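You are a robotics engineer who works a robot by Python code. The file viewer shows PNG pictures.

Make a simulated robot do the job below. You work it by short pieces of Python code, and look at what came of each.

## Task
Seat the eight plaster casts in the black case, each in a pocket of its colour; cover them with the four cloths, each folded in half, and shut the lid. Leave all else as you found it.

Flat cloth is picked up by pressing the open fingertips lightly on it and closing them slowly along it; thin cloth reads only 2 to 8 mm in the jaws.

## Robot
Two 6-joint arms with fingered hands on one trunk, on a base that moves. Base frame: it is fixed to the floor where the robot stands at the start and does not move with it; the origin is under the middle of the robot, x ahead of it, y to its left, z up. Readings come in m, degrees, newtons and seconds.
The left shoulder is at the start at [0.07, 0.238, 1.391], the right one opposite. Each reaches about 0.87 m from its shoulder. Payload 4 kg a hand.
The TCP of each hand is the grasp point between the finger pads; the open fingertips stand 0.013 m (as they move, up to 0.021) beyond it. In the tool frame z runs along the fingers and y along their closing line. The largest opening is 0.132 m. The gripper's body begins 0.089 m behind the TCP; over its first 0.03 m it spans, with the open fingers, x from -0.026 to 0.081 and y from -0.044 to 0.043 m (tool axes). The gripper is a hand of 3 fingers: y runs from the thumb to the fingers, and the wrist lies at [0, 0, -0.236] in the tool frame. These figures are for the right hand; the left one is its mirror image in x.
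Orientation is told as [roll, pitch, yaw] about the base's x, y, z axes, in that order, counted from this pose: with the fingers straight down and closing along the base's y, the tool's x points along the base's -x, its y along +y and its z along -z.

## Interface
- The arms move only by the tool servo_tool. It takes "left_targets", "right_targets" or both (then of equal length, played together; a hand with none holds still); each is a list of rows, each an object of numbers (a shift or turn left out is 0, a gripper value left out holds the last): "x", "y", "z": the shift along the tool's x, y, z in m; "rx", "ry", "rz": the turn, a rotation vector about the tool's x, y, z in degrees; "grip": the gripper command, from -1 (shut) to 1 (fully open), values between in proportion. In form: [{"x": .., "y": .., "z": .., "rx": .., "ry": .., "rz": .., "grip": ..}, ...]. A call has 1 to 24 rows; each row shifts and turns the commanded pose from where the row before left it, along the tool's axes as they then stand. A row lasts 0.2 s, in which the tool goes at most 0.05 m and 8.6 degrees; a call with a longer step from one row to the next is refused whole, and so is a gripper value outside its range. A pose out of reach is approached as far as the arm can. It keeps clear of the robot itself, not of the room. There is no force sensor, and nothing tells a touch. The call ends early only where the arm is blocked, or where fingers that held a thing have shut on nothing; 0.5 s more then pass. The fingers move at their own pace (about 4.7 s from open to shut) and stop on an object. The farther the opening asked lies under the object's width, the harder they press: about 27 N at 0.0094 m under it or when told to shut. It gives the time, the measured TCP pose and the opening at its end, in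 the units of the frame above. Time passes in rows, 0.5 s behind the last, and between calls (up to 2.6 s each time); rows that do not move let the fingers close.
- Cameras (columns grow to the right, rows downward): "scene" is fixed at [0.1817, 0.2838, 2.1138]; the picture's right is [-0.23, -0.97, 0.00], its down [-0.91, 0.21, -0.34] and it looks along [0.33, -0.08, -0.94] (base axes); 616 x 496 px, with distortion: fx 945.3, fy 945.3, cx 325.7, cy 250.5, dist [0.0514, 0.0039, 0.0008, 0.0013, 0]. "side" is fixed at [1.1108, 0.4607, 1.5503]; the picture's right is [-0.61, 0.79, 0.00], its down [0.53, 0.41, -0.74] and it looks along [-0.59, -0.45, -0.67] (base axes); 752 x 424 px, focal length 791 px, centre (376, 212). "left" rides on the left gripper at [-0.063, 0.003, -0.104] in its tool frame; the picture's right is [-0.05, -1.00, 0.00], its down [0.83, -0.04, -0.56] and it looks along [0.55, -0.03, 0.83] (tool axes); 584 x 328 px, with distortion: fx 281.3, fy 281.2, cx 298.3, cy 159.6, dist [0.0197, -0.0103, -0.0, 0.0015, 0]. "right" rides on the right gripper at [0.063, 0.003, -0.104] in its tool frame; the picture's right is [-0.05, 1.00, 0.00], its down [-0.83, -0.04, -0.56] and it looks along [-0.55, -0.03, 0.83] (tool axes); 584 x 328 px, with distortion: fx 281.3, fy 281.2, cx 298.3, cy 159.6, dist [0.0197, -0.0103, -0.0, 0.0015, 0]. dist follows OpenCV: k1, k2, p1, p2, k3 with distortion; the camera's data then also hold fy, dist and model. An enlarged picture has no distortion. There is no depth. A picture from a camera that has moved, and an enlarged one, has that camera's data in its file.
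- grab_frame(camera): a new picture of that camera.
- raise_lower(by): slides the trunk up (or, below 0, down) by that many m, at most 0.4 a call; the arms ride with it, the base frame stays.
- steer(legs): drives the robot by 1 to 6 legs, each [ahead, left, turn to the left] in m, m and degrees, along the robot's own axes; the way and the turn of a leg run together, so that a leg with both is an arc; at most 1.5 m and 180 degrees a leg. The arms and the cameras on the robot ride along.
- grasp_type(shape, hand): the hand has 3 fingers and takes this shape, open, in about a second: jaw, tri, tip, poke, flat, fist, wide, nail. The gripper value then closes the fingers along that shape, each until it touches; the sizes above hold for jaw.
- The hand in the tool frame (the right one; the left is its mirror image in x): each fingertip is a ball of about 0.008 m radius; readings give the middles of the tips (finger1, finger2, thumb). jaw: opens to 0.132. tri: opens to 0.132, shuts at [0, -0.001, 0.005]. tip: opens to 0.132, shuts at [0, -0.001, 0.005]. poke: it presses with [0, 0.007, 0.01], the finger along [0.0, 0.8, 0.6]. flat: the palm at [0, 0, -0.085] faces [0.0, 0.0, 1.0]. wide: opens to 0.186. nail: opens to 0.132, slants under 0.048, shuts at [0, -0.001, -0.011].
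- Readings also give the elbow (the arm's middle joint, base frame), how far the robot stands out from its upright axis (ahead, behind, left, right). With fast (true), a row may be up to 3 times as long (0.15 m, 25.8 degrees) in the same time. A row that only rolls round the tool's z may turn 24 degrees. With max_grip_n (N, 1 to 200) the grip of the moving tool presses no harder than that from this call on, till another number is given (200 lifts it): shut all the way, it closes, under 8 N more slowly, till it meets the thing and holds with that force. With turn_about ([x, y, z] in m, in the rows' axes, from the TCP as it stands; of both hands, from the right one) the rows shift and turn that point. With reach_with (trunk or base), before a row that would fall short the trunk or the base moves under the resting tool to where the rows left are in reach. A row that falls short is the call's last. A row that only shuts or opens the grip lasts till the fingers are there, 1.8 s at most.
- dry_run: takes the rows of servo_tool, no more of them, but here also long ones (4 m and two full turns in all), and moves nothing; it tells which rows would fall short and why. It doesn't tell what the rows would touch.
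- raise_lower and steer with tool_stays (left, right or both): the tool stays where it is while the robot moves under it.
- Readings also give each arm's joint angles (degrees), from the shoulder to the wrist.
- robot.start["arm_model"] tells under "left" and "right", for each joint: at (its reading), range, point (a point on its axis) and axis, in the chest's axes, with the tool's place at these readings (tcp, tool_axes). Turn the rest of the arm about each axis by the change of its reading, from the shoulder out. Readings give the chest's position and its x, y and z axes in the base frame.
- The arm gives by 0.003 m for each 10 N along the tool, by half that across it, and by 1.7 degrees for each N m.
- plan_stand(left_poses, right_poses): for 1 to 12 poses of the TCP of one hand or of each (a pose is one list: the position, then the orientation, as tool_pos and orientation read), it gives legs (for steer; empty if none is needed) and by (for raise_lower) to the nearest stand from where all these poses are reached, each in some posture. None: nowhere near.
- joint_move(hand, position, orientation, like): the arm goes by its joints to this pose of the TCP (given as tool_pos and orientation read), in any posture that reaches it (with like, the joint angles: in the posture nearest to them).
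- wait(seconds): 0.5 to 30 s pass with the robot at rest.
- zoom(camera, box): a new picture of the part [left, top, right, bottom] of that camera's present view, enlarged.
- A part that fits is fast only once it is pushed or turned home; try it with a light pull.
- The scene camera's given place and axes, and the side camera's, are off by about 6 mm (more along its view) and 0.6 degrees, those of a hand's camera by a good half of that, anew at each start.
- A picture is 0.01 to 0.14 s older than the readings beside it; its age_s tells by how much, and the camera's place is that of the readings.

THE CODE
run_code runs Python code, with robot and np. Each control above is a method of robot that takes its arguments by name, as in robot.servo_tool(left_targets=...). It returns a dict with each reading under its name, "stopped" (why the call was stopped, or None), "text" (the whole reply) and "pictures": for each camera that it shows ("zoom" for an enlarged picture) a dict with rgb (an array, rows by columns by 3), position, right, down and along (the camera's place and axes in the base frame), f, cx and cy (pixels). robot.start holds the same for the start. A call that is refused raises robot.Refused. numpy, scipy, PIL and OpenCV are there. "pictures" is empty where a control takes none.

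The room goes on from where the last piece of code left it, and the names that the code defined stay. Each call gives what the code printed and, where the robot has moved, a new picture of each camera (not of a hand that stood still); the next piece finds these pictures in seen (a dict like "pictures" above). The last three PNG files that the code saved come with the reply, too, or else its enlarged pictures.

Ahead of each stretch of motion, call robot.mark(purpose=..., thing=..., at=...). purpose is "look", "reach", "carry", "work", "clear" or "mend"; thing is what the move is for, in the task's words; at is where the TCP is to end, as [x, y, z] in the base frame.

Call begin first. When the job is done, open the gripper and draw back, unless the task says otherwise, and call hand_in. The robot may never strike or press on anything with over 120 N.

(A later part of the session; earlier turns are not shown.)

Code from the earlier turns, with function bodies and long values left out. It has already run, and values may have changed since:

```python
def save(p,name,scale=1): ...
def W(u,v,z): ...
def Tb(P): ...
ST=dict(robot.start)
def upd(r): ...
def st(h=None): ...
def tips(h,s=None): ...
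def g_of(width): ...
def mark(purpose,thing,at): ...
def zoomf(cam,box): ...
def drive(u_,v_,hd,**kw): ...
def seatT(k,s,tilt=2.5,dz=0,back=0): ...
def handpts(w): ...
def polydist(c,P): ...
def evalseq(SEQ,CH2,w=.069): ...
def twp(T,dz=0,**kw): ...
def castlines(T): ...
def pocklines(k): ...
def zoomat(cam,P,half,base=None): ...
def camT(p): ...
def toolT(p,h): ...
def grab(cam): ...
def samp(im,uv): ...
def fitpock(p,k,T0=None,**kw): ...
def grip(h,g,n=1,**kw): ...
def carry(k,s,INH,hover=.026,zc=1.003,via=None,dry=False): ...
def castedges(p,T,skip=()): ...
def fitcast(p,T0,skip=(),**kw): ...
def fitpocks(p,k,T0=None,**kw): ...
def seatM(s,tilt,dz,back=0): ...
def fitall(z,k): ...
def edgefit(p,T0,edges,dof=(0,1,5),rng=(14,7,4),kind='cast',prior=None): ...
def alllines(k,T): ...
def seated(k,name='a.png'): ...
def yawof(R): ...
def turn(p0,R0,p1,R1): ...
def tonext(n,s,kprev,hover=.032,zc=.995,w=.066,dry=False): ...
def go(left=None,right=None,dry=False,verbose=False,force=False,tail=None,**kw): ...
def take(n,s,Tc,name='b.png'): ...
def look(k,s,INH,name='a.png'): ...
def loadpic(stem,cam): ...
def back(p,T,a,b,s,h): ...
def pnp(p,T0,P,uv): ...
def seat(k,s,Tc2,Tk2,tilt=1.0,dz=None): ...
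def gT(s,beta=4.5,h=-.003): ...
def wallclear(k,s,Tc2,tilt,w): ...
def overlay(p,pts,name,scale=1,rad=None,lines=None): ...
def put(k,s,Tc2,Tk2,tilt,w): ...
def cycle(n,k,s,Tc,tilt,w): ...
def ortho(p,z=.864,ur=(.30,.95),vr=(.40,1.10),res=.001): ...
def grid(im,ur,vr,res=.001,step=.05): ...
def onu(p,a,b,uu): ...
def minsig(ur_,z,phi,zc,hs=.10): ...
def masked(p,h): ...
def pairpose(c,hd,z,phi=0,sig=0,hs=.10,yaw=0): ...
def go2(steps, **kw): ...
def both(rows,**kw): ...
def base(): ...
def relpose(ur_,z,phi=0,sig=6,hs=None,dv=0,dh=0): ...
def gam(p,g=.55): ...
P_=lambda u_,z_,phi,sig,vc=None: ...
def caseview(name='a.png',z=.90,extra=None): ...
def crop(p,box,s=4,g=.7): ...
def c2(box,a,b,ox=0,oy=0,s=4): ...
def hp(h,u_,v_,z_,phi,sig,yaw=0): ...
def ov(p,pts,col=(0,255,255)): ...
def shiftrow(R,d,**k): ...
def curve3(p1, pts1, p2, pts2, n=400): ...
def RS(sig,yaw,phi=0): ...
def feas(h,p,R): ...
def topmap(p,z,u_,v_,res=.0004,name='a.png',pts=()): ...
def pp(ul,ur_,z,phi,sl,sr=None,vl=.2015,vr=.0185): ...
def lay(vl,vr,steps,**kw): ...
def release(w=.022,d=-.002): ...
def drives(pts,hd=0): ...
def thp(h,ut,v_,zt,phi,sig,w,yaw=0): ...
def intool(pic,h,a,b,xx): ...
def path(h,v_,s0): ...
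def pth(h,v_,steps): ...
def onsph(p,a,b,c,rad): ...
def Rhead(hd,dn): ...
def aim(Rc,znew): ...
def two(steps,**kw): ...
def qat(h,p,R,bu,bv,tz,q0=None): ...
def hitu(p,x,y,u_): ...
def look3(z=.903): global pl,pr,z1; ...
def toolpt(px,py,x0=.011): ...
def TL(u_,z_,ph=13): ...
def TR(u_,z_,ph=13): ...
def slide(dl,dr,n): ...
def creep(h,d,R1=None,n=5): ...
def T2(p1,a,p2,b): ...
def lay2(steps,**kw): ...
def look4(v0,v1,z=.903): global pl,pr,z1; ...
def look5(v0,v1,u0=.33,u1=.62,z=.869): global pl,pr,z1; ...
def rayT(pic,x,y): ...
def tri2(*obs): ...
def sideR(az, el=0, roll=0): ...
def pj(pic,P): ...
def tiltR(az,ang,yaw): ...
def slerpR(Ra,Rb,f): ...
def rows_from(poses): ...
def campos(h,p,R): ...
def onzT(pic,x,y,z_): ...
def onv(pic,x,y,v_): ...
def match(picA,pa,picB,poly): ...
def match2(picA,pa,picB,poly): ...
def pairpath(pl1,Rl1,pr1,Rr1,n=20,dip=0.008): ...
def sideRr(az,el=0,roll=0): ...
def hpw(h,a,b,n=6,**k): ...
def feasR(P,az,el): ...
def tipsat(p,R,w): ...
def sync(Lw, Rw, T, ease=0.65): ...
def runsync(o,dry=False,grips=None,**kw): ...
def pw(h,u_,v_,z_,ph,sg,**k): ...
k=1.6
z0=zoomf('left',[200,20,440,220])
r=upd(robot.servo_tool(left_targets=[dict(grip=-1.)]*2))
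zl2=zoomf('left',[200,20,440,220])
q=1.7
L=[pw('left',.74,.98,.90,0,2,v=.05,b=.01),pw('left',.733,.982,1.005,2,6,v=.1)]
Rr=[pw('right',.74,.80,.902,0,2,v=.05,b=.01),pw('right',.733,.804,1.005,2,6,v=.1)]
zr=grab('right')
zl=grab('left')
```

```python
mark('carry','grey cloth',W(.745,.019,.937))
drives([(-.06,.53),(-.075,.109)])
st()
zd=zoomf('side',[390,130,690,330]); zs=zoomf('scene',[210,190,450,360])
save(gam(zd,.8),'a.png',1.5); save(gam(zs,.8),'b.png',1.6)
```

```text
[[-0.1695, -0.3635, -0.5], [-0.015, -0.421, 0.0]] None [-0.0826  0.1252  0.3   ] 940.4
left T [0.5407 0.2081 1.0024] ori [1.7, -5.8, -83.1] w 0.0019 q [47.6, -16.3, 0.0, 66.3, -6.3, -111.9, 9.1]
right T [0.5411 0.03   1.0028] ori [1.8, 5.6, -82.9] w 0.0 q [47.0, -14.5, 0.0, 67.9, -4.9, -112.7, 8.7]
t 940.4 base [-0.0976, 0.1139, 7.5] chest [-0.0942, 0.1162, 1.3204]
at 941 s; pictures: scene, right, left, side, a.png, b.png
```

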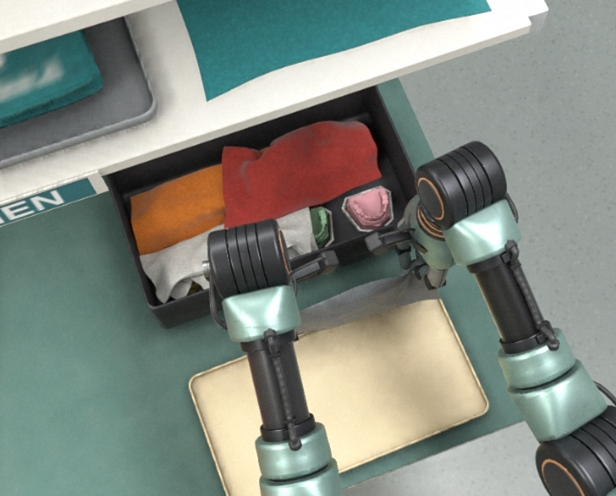

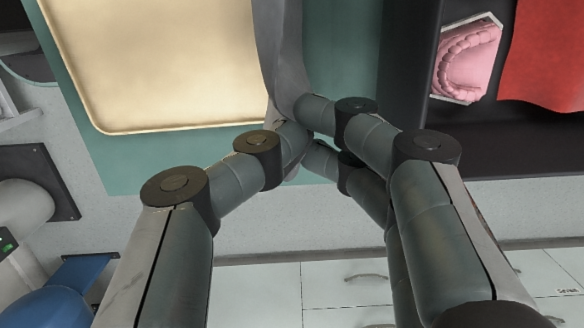

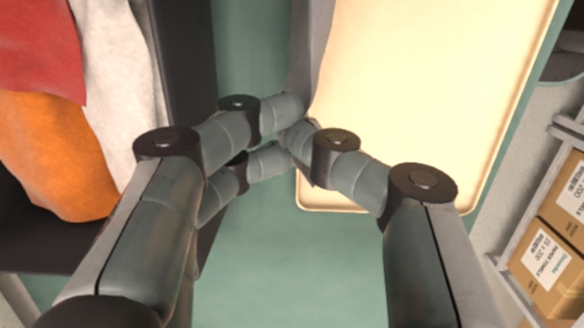

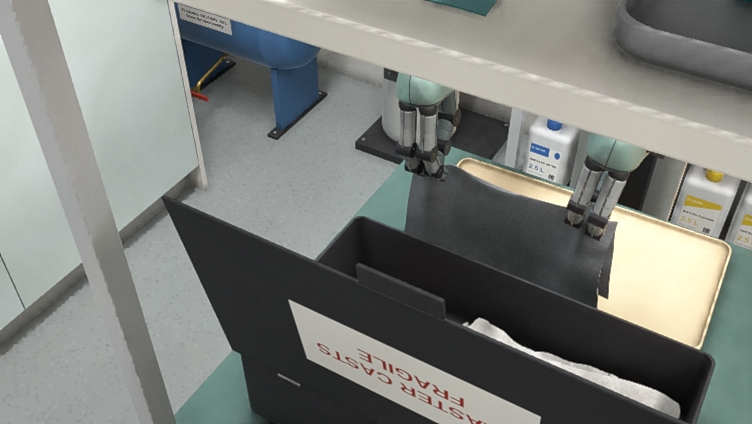

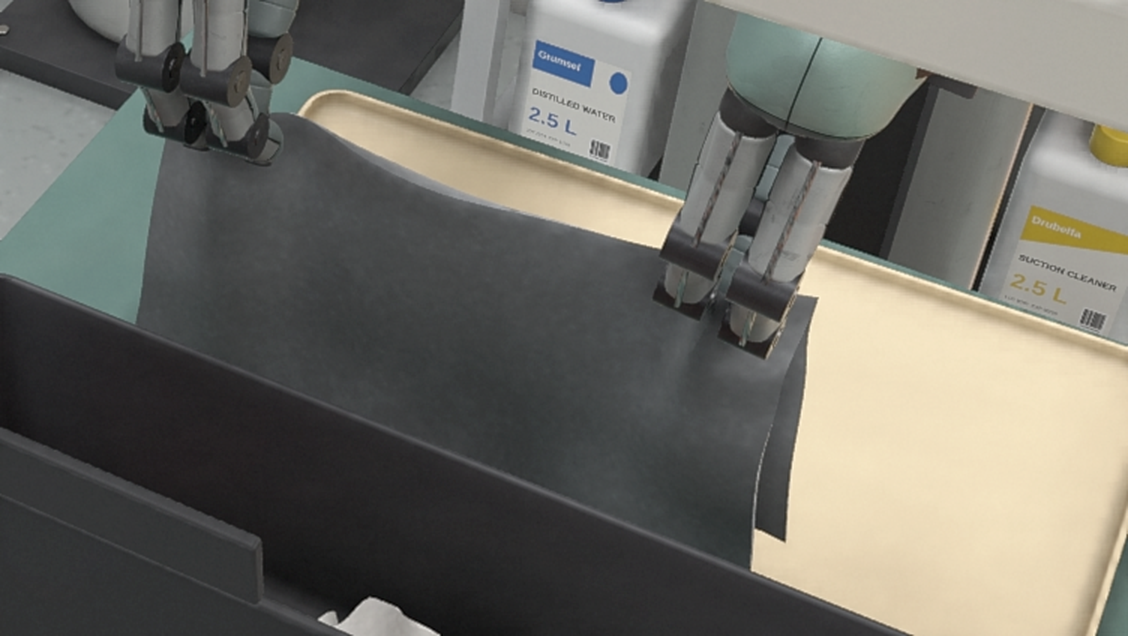

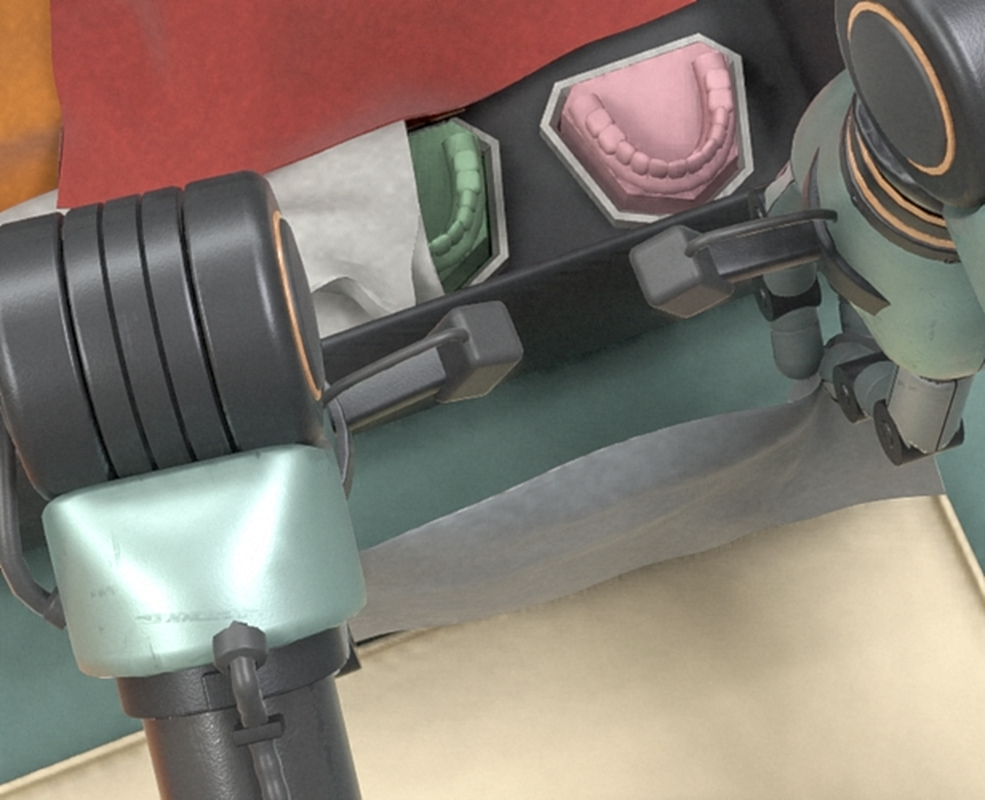

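```python
print(onzT(zs,943/1.6,494/1.6,.895),onzT(zs,943/1.6,494/1.6,.91),onv(zd,786/1.5,540/1.5,.235))
drive(.052,.114,0)
st()
zs=zoomf('scene',[230,140,450,320]); save(gam(zs,.75),'a.png',1.6)
```

```text
[ 0.5176 -0.0052  0.895 ] [ 0.5139 -0.0019  0.91  ] [0.4403 0.235  0.7969]
leg [0.1345, -0.0116, -0.3] now [0.0504 0.1142] -0.1 t 945.8
left T [0.6742 0.1922 1.0025] ori [1.7, -5.7, -83.4] w 0.0019 q [47.6, -16.3, 0.0, 66.5, -6.2, -112.0, 9.1]
right T [0.6739 0.0135 1.0024] ori [1.8, 5.7, -83.2] w 0.0 q [47.0, -14.5, 0.0, 68.1, -5.0, -112.8, 8.7]
t 945.8 base [0.0357, 0.1196, 7.1] chest [0.04, 0.1188, 1.3204]
at 946 s; pictures: scene, right, left, side, a.png
```

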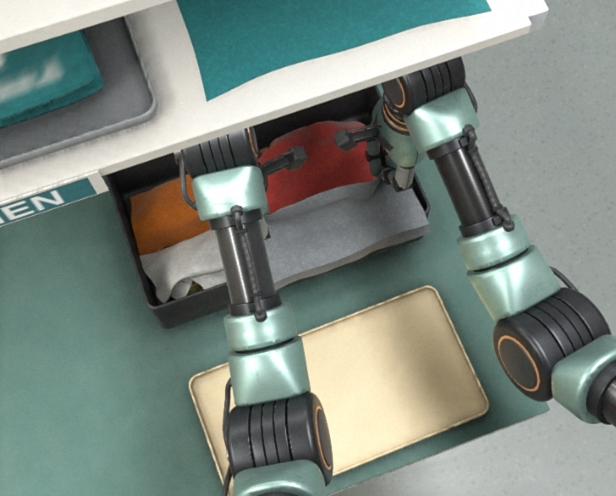

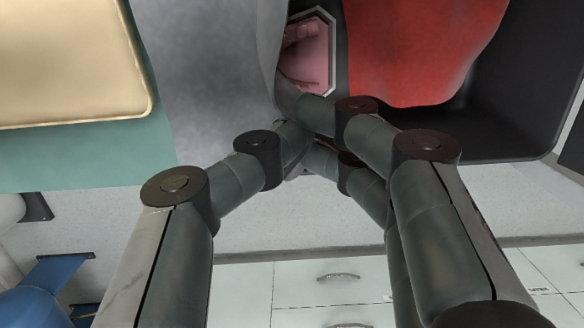

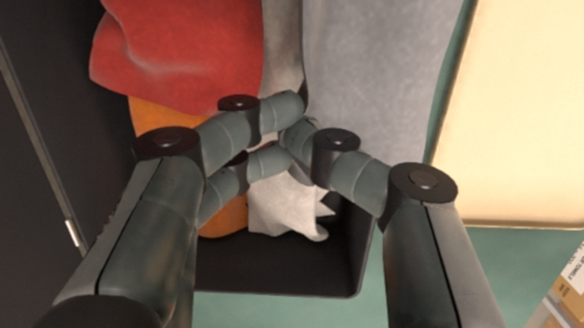

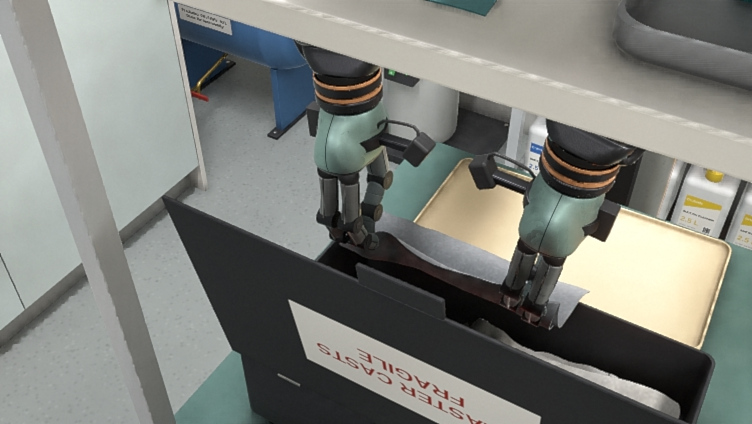

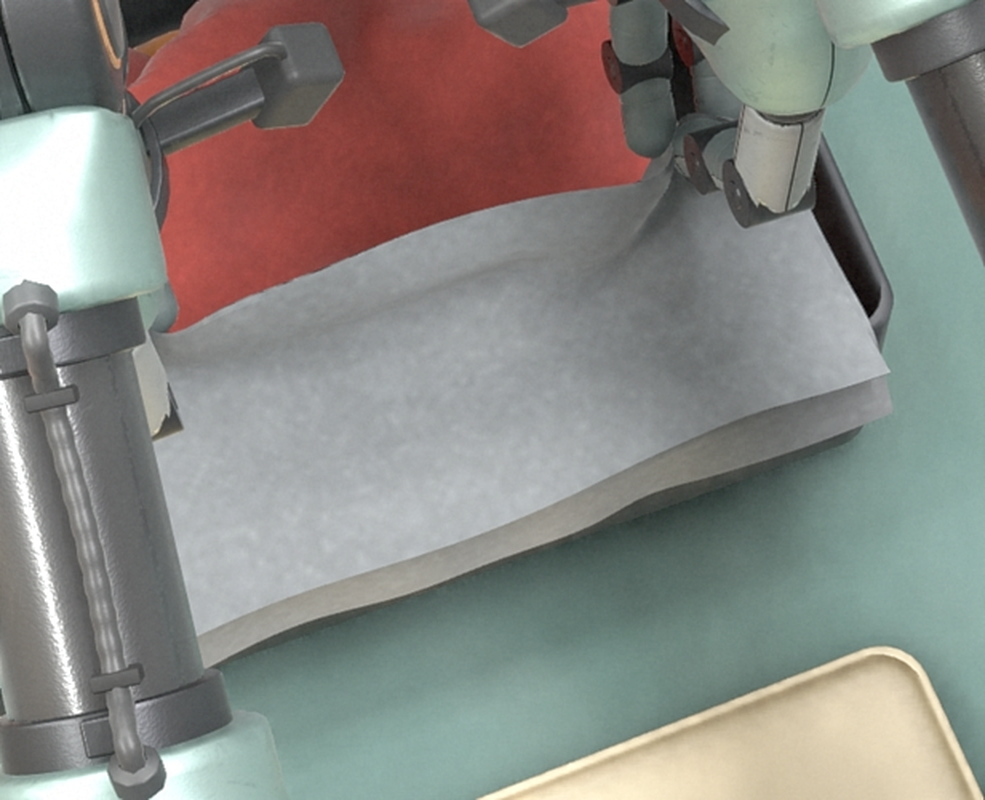

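```python
print(onzT(zs,890/1.6,373/1.6,.96),onzT(zs,892/1.6,413/1.6,.945),onzT(zs,815/1.6,215/1.6,.975))
mark('carry','grey cloth',W(.73,.018,.934))
L=[pw('left',.697,.195,.958,2,4,v=.07,b=.015),pw('left',.728,.196,.938,5,2,v=.06)]
Rr=[pw('right',.697,.016,.954,2,3,v=.07,b=.015),pw('right',.728,.017,.931,5,1,v=.06)]
go(left=L,right=Rr)
zs=zoomf('scene',[230,140,450,320]); save(gam(zs,.7),'a.png',1.6)
zr=grab('right'); zl=grab('left')
save(np.vstack([gam(zl,.8)['rgb'],gam(zr,.7)['rgb']]),'b.png',1.7)
```

```text
[ 0.5992 -0.0182  0.96  ] [ 0.5922 -0.0174  0.945 ] [ 0.6482 -0.0135  0.975 ]
left 8 rows; ik err 0.0000 margin 6 q2min -16 q4min 37 |q6|min 90 step 4 shelf 0.127 end [ 57. -14.   0.  37.  -7. -90.  11.]
right 8 rows; ik err 0.0000 margin 5 q2min -14 q4min 36 |q6|min 89 step 5 shelf 0.127 end [ 57. -14.   0.  36.  -8. -89.  11.]
left at [0.7277 0.1963 0.9381] err mm [-0.3  0.3  0.1] w 0.0019 t 948.6
right at [0.7278 0.0167 0.9313] err mm [-0.2 -0.3  0.3] w 0.0 t 948.6
at 949 s; pictures: scene, right, left, side, a.png, b.png
```

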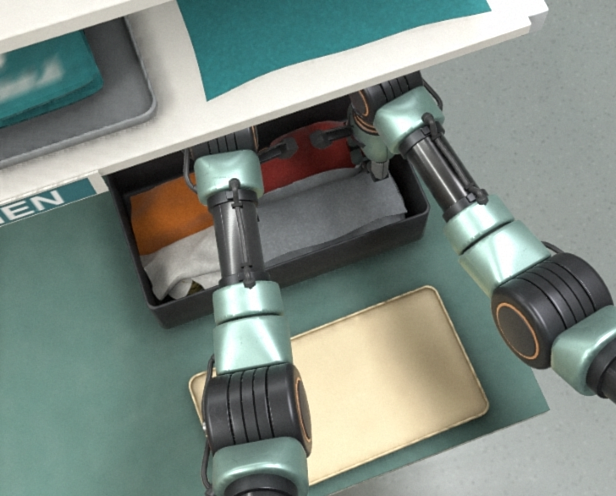

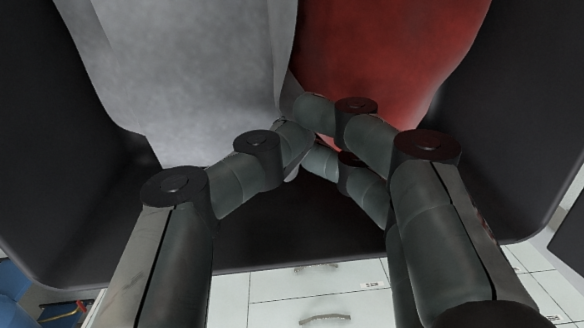

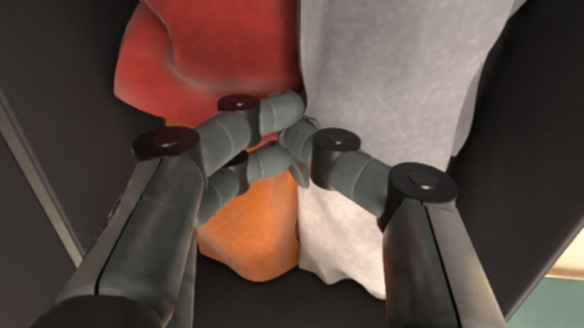

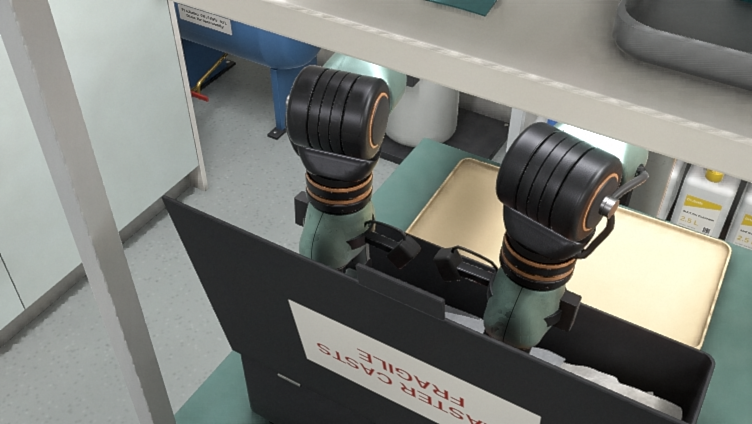

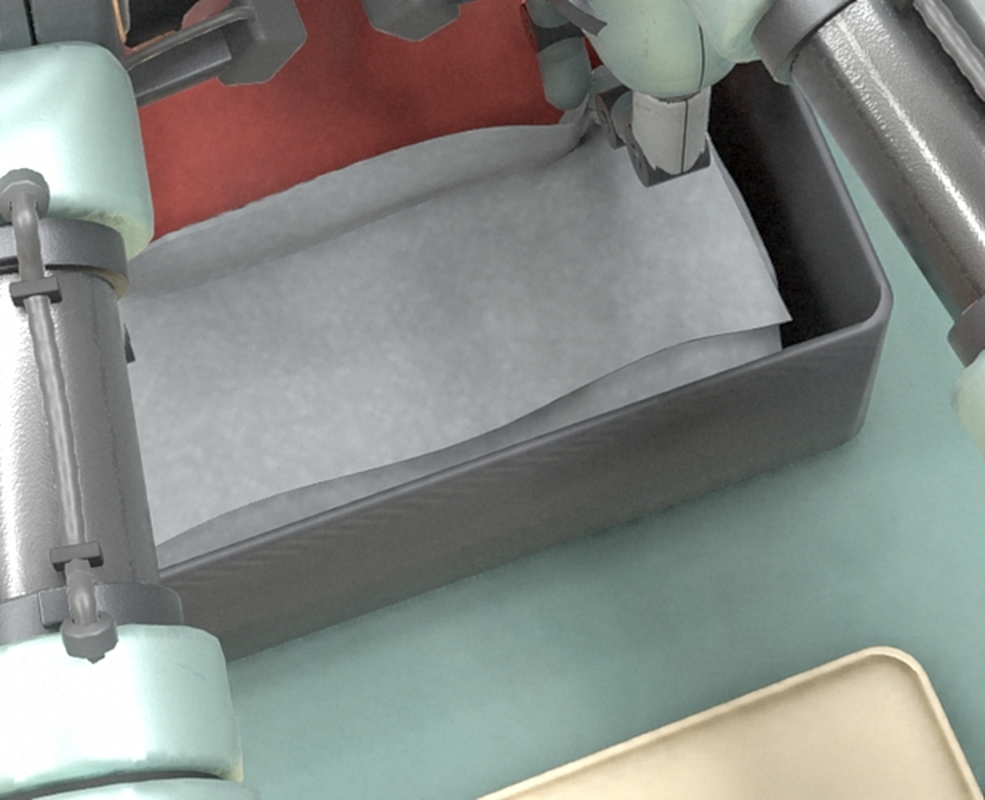

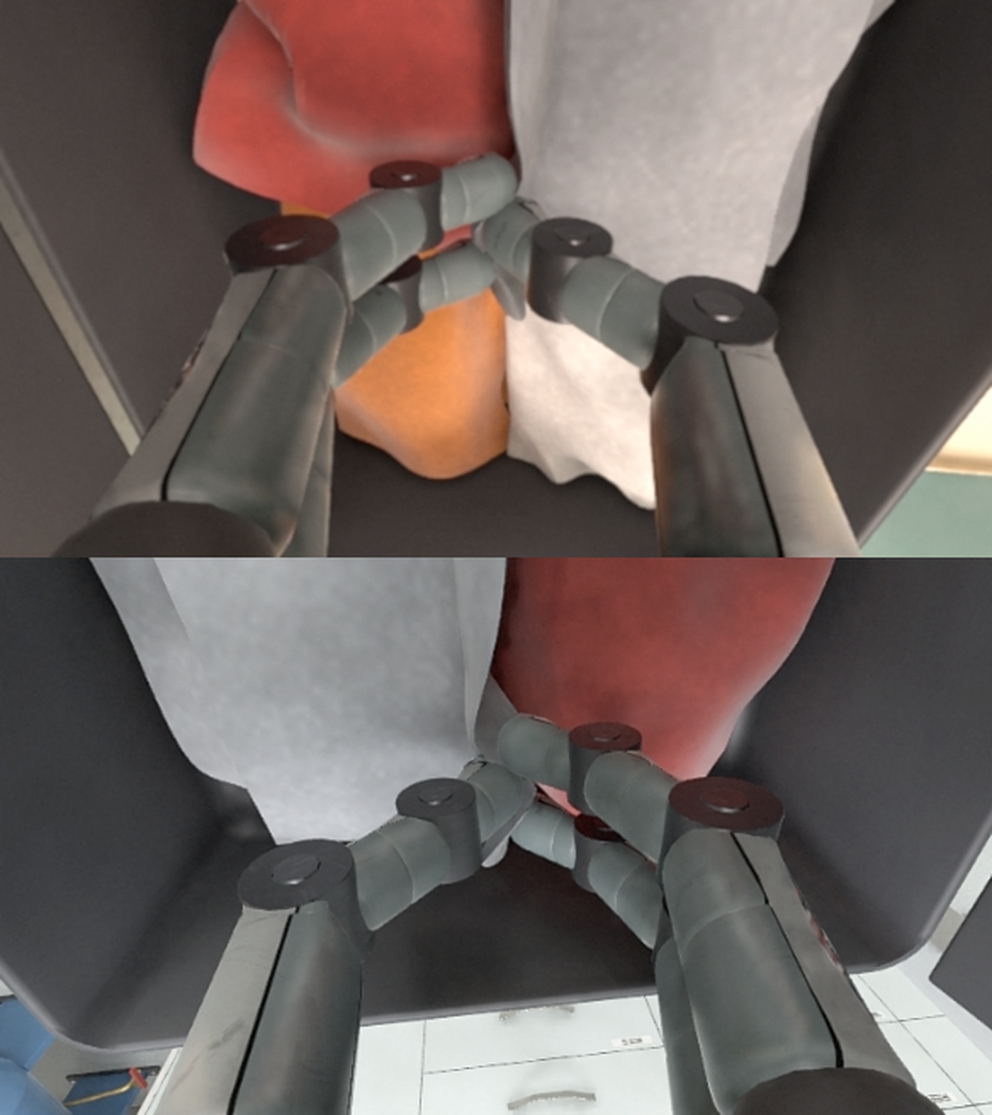

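```python
k=1.6;q=1.7;oy=557.6
print('upper R',match2(zs,(791/k,321/k),zr,[(x/q,(y-oy)/q) for x,y in [(215,700),(245,788),(275,840)]]))
for z_ in (.88,.89,.9,.91): print(z_,'lowR',onzT(zr,185/q,(760-oy)/q,z_),onzT(zr,95/q,2/q,z_),'upR',onzT(zr,275/q,(840-oy)/q,z_),onzT(zr,157/q,2/q,z_))
for z_ in (.9,.91,.92): print(z_,'lowL',onzT(zl,795/q,235/q,z_),onzT(zl,885/q,15/q,z_),'upL',onzT(zl,762/q,285/q,z_),onzT(zl,865/q,15/q,z_))
print([onzT(zs,x/k,y/k,.905).round(3).tolist() for x,y in [(700,337),(500,428),(300,488),(170,538)]])
```

```text
upper R (array([ 0.6469, -0.0111,  0.8982]), [0.0, 0.0], array([161., 165.]))
0.88 lowR [0.6182 0.0129 0.88  ] [0.6188 0.0737 0.88  ] upR [ 0.6377 -0.0229  0.88  ] [0.6352 0.0727 0.88  ]
0.89 lowR [0.6245 0.0169 0.89  ] [0.6251 0.0739 0.89  ] upR [ 0.6428 -0.0167  0.89  ] [0.6405 0.073  0.89  ]
0.9 lowR [0.6309 0.0209 0.9   ] [0.6314 0.0741 0.9   ] upR [ 0.648  -0.0106  0.9   ] [0.6458 0.0732 0.9   ]
0.91 lowR [0.6372 0.0248 0.91  ] [0.6377 0.0743 0.91  ] upR [ 0.6531 -0.0044  0.91  ] [0.6511 0.0735 0.91  ]
0.9 lowL [0.6348 0.2055 0.9   ] [0.635  0.1414 0.9   ] upL [0.6389 0.2257 0.9   ] [0.6399 0.1416 0.9   ]
0.91 lowL [0.6406 0.2008 0.91  ] [0.6408 0.141  0.91  ] upL [0.6445 0.2196 0.91  ] [0.6454 0.1413 0.91  ]
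0.92 lowL [0.6465 0.1961 0.92  ] [0.6466 0.1407 0.92  ] upL [0.65   0.2136 0.92  ] [0.6509 0.1409 0.92  ]
[[0.65, 0.019, 0.905], [0.644, 0.087, 0.905], [0.647, 0.151, 0.905], [0.646, 0.194, 0.905]]
at 949 s; pictures: none, as the robot has not moved
```

```python
go(left=[pw('left',.719,.196,.935,3,2,v=.03)],right=[pw('right',.719,.017,.926,3,1,v=.03)])
mark('clear','grey cloth',W(.715,.012,1.005))
g=g_of(.028)
L=[pw('left',.72,.196,.943,3,2,v=.009,g=g,b=.003),pw('left',.715,.206,1.005,6,6,v=.1)]
Rr=[pw('right',.72,.017,.934,3,1,v=.009,g=g,b=.003),pw('right',.715,.014,1.005,6,6,v=.1)]
go(left=L,right=Rr)
zs=zoomf('scene',[230,120,450,300]); save(gam(zs,.7),'a.png',1.6)
zr=grab('right'); zl=grab('left')
save(np.vstack([gam(zl,.8)['rgb'],gam(zr,.7)['rgb']]),'b.png',1.7)
```

```text
left 2 rows; ik err 0.0000 margin 9 q2min -14 q4min 37 |q6|min 90 step 1 shelf 0.183 end [ 57. -14.   0.  37.  -6. -91.  11.]
right 2 rows; ik err 0.0000 margin 9 q2min -14 q4min 35 |q6|min 89 step 1 shelf 0.191 end [ 57. -14.   0.  35.  -7. -90.  11.]
left at [0.7188 0.196  0.9356] err mm [-0.2 -0.   0.6] w 0.0019 t 950.2
right at [0.7197 0.0176 0.9255] err mm [ 0.7  0.6 -0.5] w 0.0 t 950.2
left 9 rows; ik err 0.0000 margin 9 q2min -14 q4min 38 |q6|min 92 step 6 shelf 0.116 end [  53.  -13.    0.   57.   -3. -104.    9.]
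right 9 rows; ik err 0.0000 margin 9 q2min -14 q4min 34 |q6|min 90 step 6 shelf 0.116 end [  53.  -13.    0.   57.   -3. -103.    9.]
left at [0.7146 0.2059 1.0045] err mm [-0.4 -0.1 -0.5] w 0.0274 t 952.9
right at [0.7139 0.0139 1.0057] err mm [-1.1 -0.1  0.7] w 0.0285 t 952.9
at 953 s; pictures: scene, right, left, side, a.png, b.png
```

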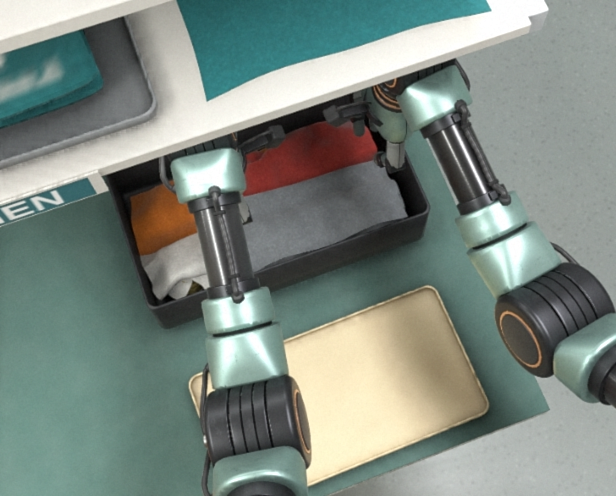

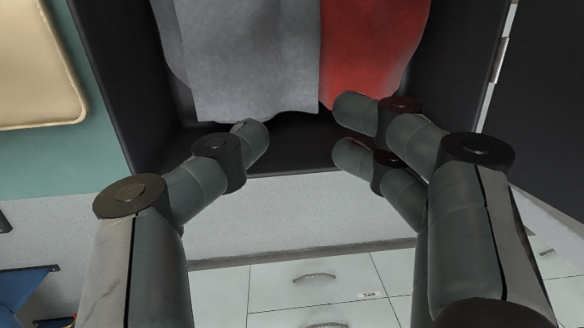

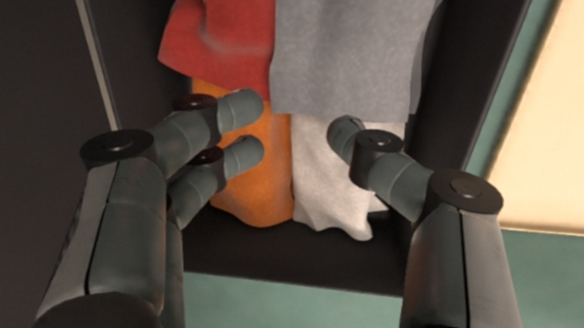

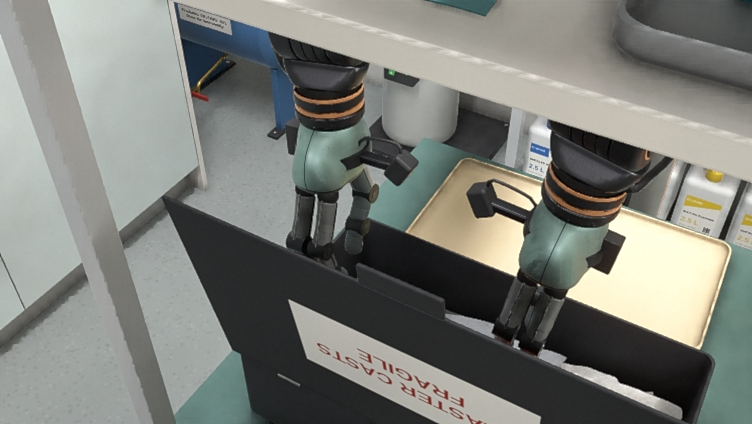

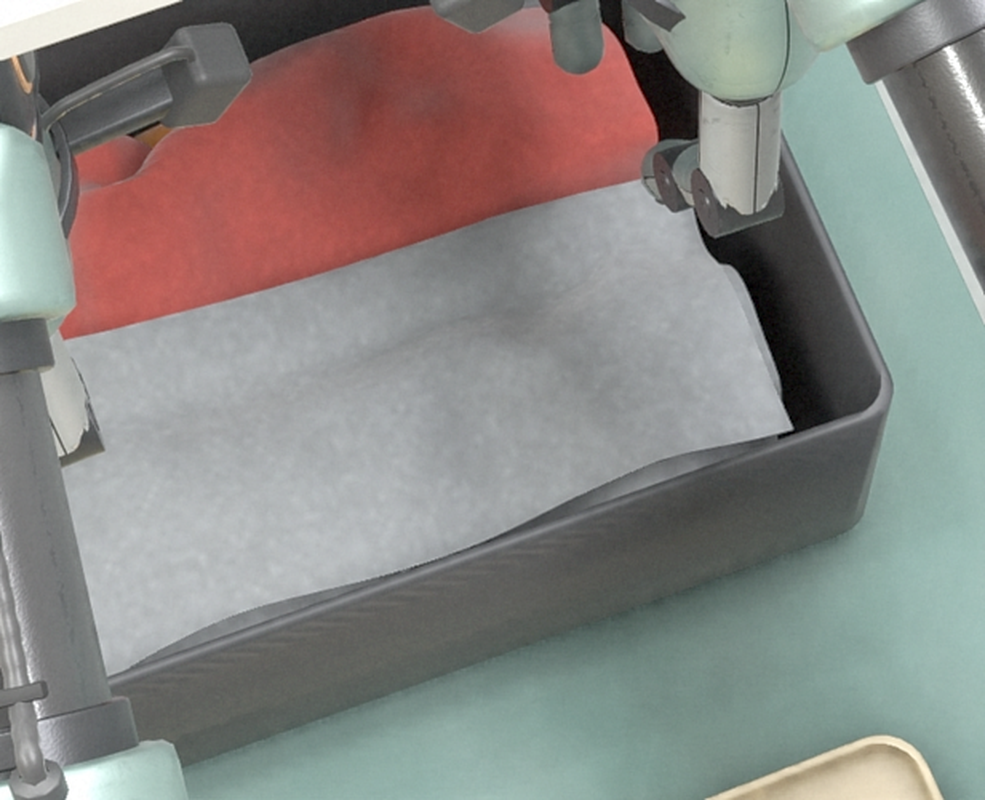

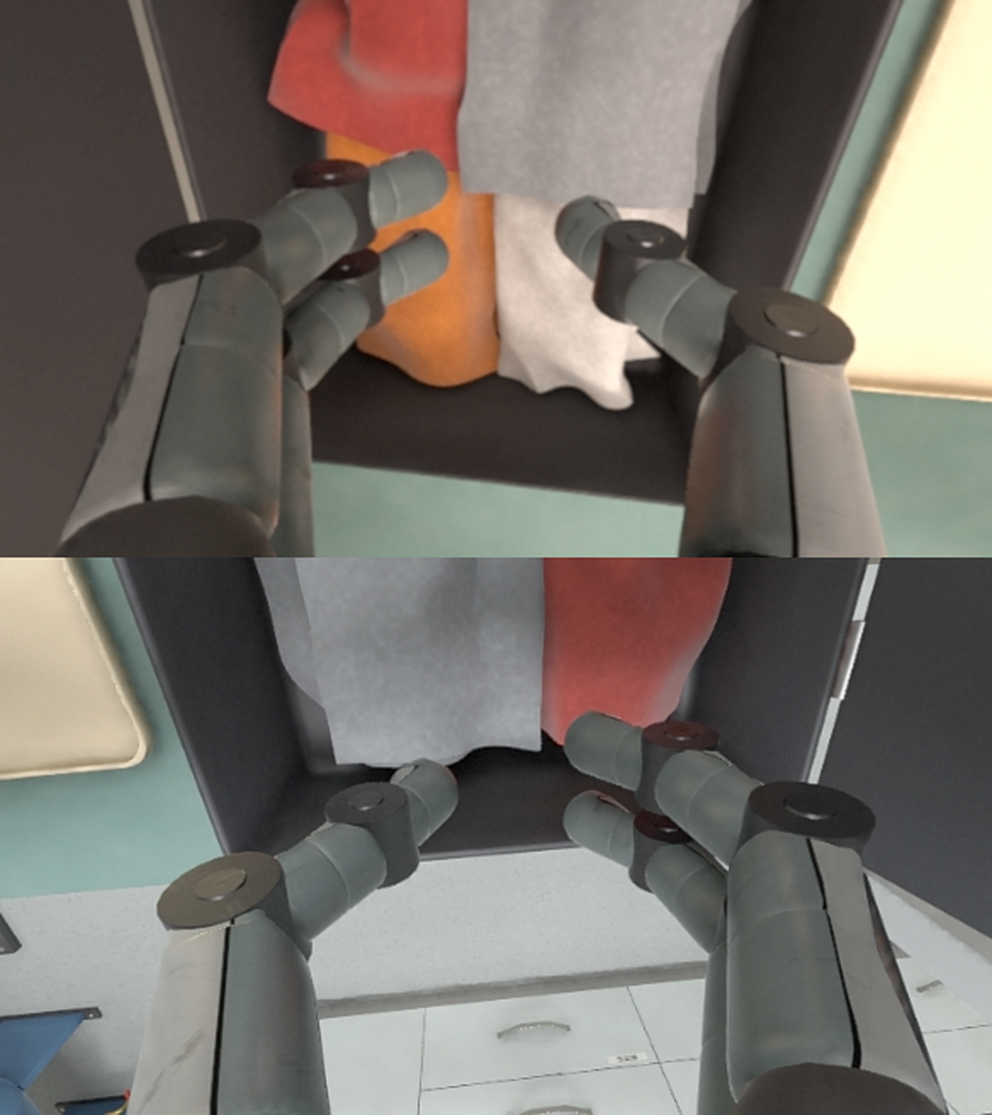

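```python
zr2=zoomf('right',[130,0,350,150]); zl2=zoomf('left',[250,0,470,150]); zd=zoomf('side',[420,280,720,424])
save(gam(zr2,.6),'a.png',1.8); save(gam(zl2,.7),'b.png',1.8); save(gam(zd,.6),'c.png',1.5)
q=1.7;oy=557.6
for z_ in (.87,.88,.89,.9,.91,.92):
    print(z_,'upR',onzT(zr,335/q,(764-oy)/q,z_),'foldR',onzT(zr,541/q,(750-oy)/q,z_),'lowR',onzT(zr,322/q,(706-oy)/q,z_),'| upL',onzT(zl,692/q,208/q,z_),'lowL',onzT(zl,707/q,193/q,z_),'foldL',onzT(zl,462/q,192/q,z_))
print(tri2((zs,794/1.6,430/1.6),(zr,335/q,(764-oy)/q)))
```

```text
0.87 upR [ 0.6306 -0.0216  0.87  ] foldR [ 0.742  -0.0226  0.87  ] lowR [0.6308 0.0094 0.87  ] | upL [0.6267 0.2392 0.87  ] lowL [0.621  0.2304 0.87  ] foldL [0.7501 0.2406 0.87  ]
0.88 upR [ 0.6335 -0.0182  0.88  ] foldR [ 0.7405 -0.0191  0.88  ] lowR [0.6337 0.0116 0.88  ] | upL [0.6299 0.2357 0.88  ] lowL [0.6244 0.2272 0.88  ] foldL [0.7483 0.2371 0.88  ]
0.89 upR [ 0.6365 -0.0148  0.89  ] foldR [ 0.739  -0.0156  0.89  ] lowR [0.6366 0.0138 0.89  ] | upL [0.633  0.2322 0.89  ] lowL [0.6278 0.2241 0.89  ] foldL [0.7465 0.2335 0.89  ]
0.9 upR [ 0.6394 -0.0113  0.9   ] foldR [ 0.7375 -0.0122  0.9   ] lowR [0.6396 0.016  0.9   ] | upL [0.6362 0.2287 0.9   ] lowL [0.6313 0.221  0.9   ] foldL [0.7447 0.23   0.9   ]
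0.91 upR [ 0.6424 -0.0079  0.91  ] foldR [ 0.736  -0.0087  0.91  ] lowR [0.6425 0.0182 0.91  ] | upL [0.6394 0.2253 0.91  ] lowL [0.6347 0.2179 0.91  ] foldL [0.7429 0.2265 0.91  ]
0.92 upR [ 0.6453 -0.0045  0.92  ] foldR [ 0.7345 -0.0052  0.92  ] lowR [0.6455 0.0204 0.92  ] | upL [0.6426 0.2218 0.92  ] lowL [0.6381 0.2148 0.92  ] foldL [0.7411 0.2229 0.92  ]
(array([ 0.6397, -0.0098,  0.9012]), [1.0, 1.0])
at 953 s; pictures: a.png, b.png, c.png
```

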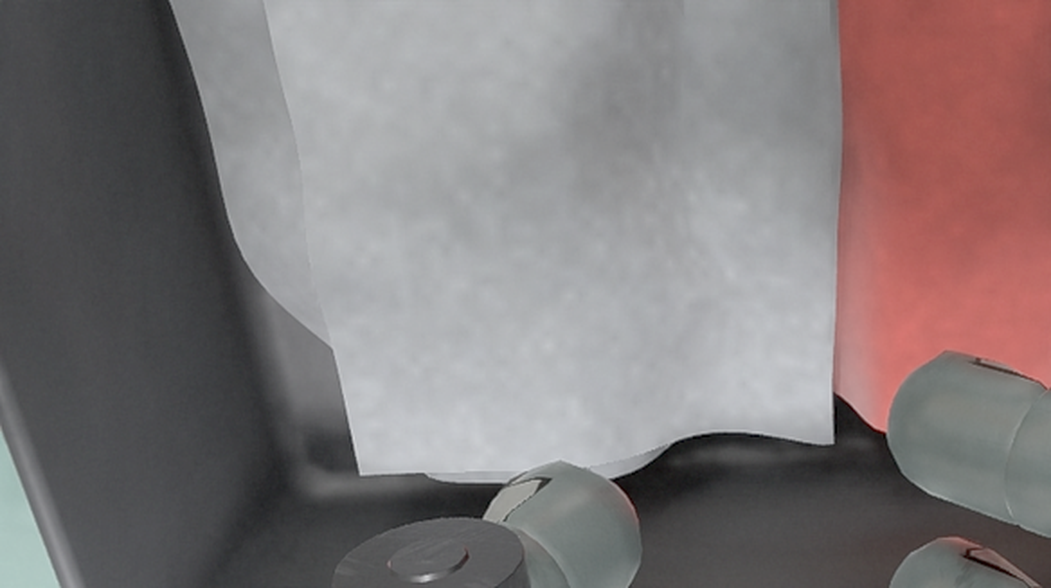

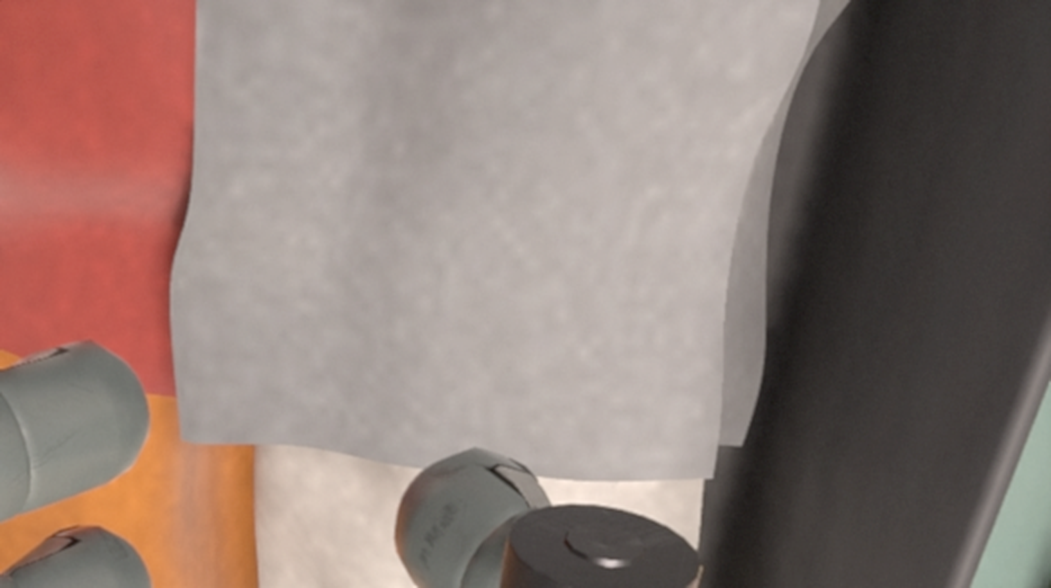

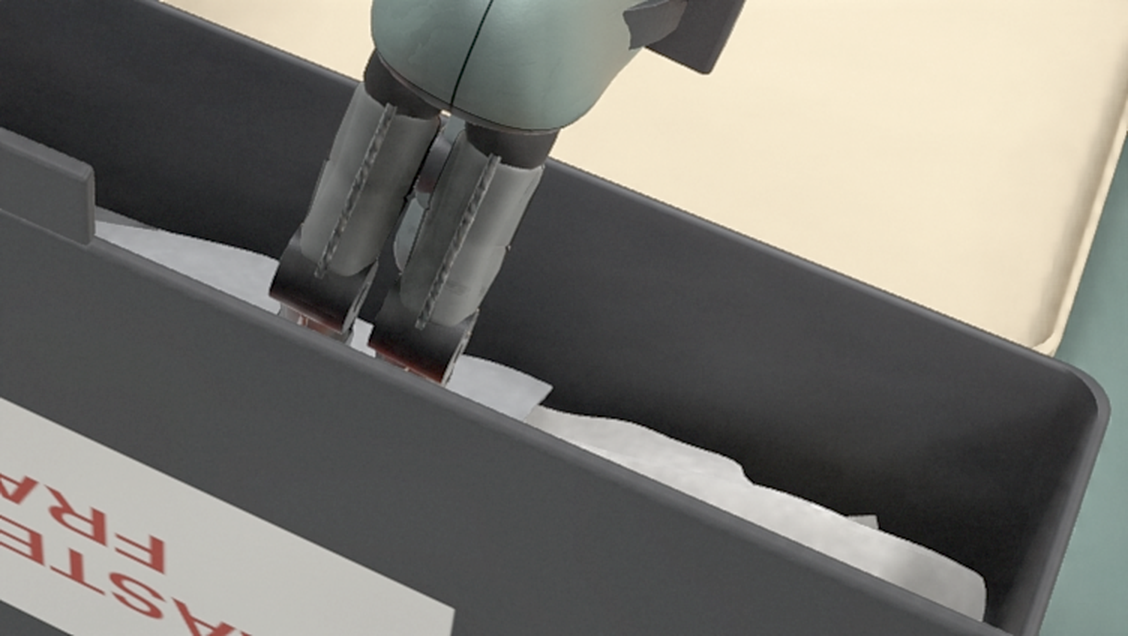

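```python
zl3=zoomf('left',[220,100,420,260]); zs3=zoomf('scene',[110,170,270,320])
save(gam(zl3,1.1),'a.png',1.9); save(gam(zs3,.8),'b.png',1.6)
st()
```

```text
left T [0.7146 0.2059 1.0045] ori [5.9, -5.7, -83.2] w 0.0274 q [52.4, -13.5, 0.0, 58.3, -3.7, -104.4, 9.2]
right T [0.7139 0.0139 1.0057] ori [6.0, 5.7, -82.0] w 0.0285 q [52.3, -13.2, 0.0, 58.8, -3.6, -104.7, 8.3]
t 952.9 base [0.0357, 0.1196, 7.1] chest [0.0394, 0.1188, 1.3204]
at 953 s; pictures: a.png, b.png
```

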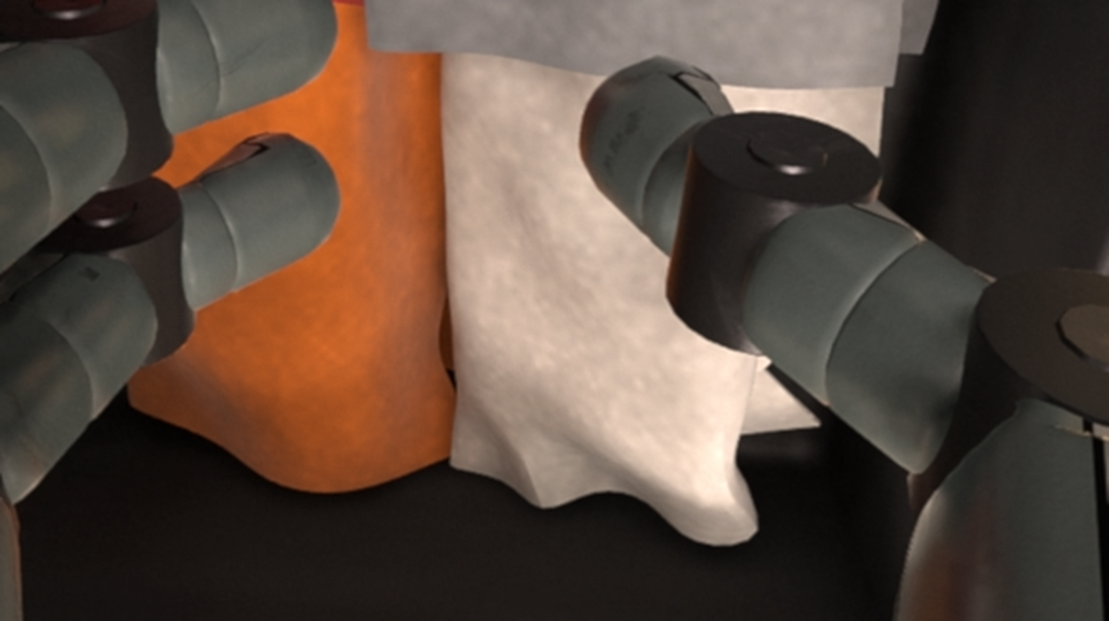

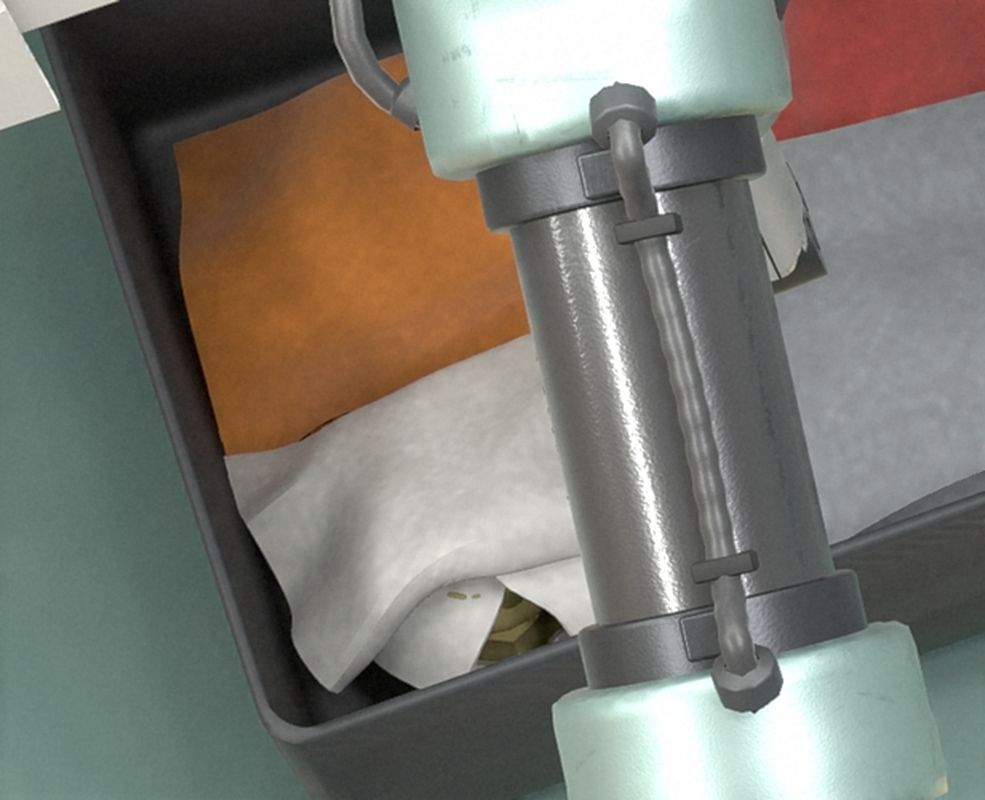

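```python
k=1.6;q=1.9
for nm,a_,b_ in [('fold end',(225,458),(452,465)),('bump',(247,520),(543,507)),('low corner',(420,688),(820,426)),('lobe',(335,692),(757,520)),('lobe2',(300,660),(720,545)),('valley',(285,605),(610,492))]:
    print(nm,tri2((zs3,a_[0]/k,a_[1]/k),(zl3,b_[0]/q,b_[1]/q)))
hem=[(x/k,y/k) for x,y in [(335,692),(365,640),(400,600),(450,555),(520,535),(580,525)]]
for p in [(748,490),(736,460),(745,410),(755,360)]: print('hem',p,match2(zl3,(p[0]/q,p[1]/q),zs3,hem))
print('notch',onzT(zs3,497/k,577/k,.905),onzT(zs3,470/k,670/k,.9),onzT(zs3,565/k,630/k,.9))
print('far edge',[onzT(zl3,x/q,y/q,.9).round(3).tolist() for x,y in [(443,60),(445,250),(455,400)]])
```

```text
fold end (array([0.724 , 0.3546, 0.8824]), [0.4, 0.4])
bump (array([0.6988, 0.3527, 0.898 ]), [1.0, 1.0])
low corner (array([0.6368, 0.3216, 0.8984]), [5.6, 5.6])
lobe (array([0.6452, 0.3448, 0.9033]), [1.0, 1.0])
lobe2 (array([0.6544, 0.3501, 0.9082]), [1.3, 1.3])
valley (array([0.6793, 0.3521, 0.8882]), [1.1, 1.1])
hem (748, 490) (array([0.6575, 0.3057, 0.9375]), [0.0, 0.0], array([282., 347.]))
hem (736, 460) (array([0.6596, 0.3032, 0.9312]), [0.0, 0.0], array([289., 345.]))
hem (745, 410) (array([0.6595, 0.2914, 0.9294]), [0.0, 0.0], array([318., 336.]))
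hem (755, 360) (array([0.6589, 0.2807, 0.9263]), [0.0, 0.0], array([345., 331.]))
notch [0.6599 0.2981 0.905 ] [0.6407 0.3122 0.9   ] [0.6422 0.2866 0.9   ]
far edge [[0.729, 0.231, 0.9], [0.727, 0.276, 0.9], [0.722, 0.319, 0.9]]
at 953 s; pictures: none, as the robot has not moved
```

```python
zz=zoomf('scene',[90,70,450,340]); k=1.8
from scipy.spatial import ConvexHull
def poly(pts): 
    P=np.array([onzT(zz,x/k,y/k,z_)[:2] for x,y,z_ in pts]); 
    A=.5*abs(np.dot(P[:,0],np.roll(P[:,1],1))-np.dot(P[:,1],np.roll(P[:,0],1)))
    return P.round(3).tolist(), round(A/.0625,3), round(ConvexHull(P).volume/.0625,3)
print('white',poly([(152,605,.8824),(215,590,.89),(300,560,.895),(410,510,.9),(675,457,.9),(685,540,.905),(700,588,.9),(345,712,.9),(268,735,.898),(230,750,.903),(200,700,.89)]))
print('red',poly([(412,268,.93),(405,330,.92),(413,520,.912),(520,510,.912),(670,455,.905),(715,445,.895),(800,405,.89),(897,363,.885),(882,270,.9),(850,205,.895),(820,192,.895),(720,193,.905),(600,235,.915),(540,272,.915),(520,282,.92),(470,270,.925)]))
save(gam(zz,.75),'a.png',1.8)
```

```text
white ([[0.725, 0.355], [0.719, 0.326], [0.717, 0.286], [0.72, 0.232], [0.702, 0.113], [0.661, 0.123], [0.639, 0.124], [0.64, 0.289], [0.643, 0.324], [0.641, 0.341], [0.672, 0.347]], np.float64(0.274), 0.284)
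red ([[0.818, 0.195], [0.795, 0.207], [0.71, 0.233], [0.698, 0.187], [0.701, 0.115], [0.703, 0.093], [0.709, 0.049], [0.715, -0.001], [0.755, -0.009], [0.794, -0.008], [0.805, 0.002], [0.816, 0.048], [0.811, 0.108], [0.803, 0.14], [0.799, 0.151], [0.81, 0.17]], np.float64(0.378), 0.396)
at 953 s; pictures: a.png
```

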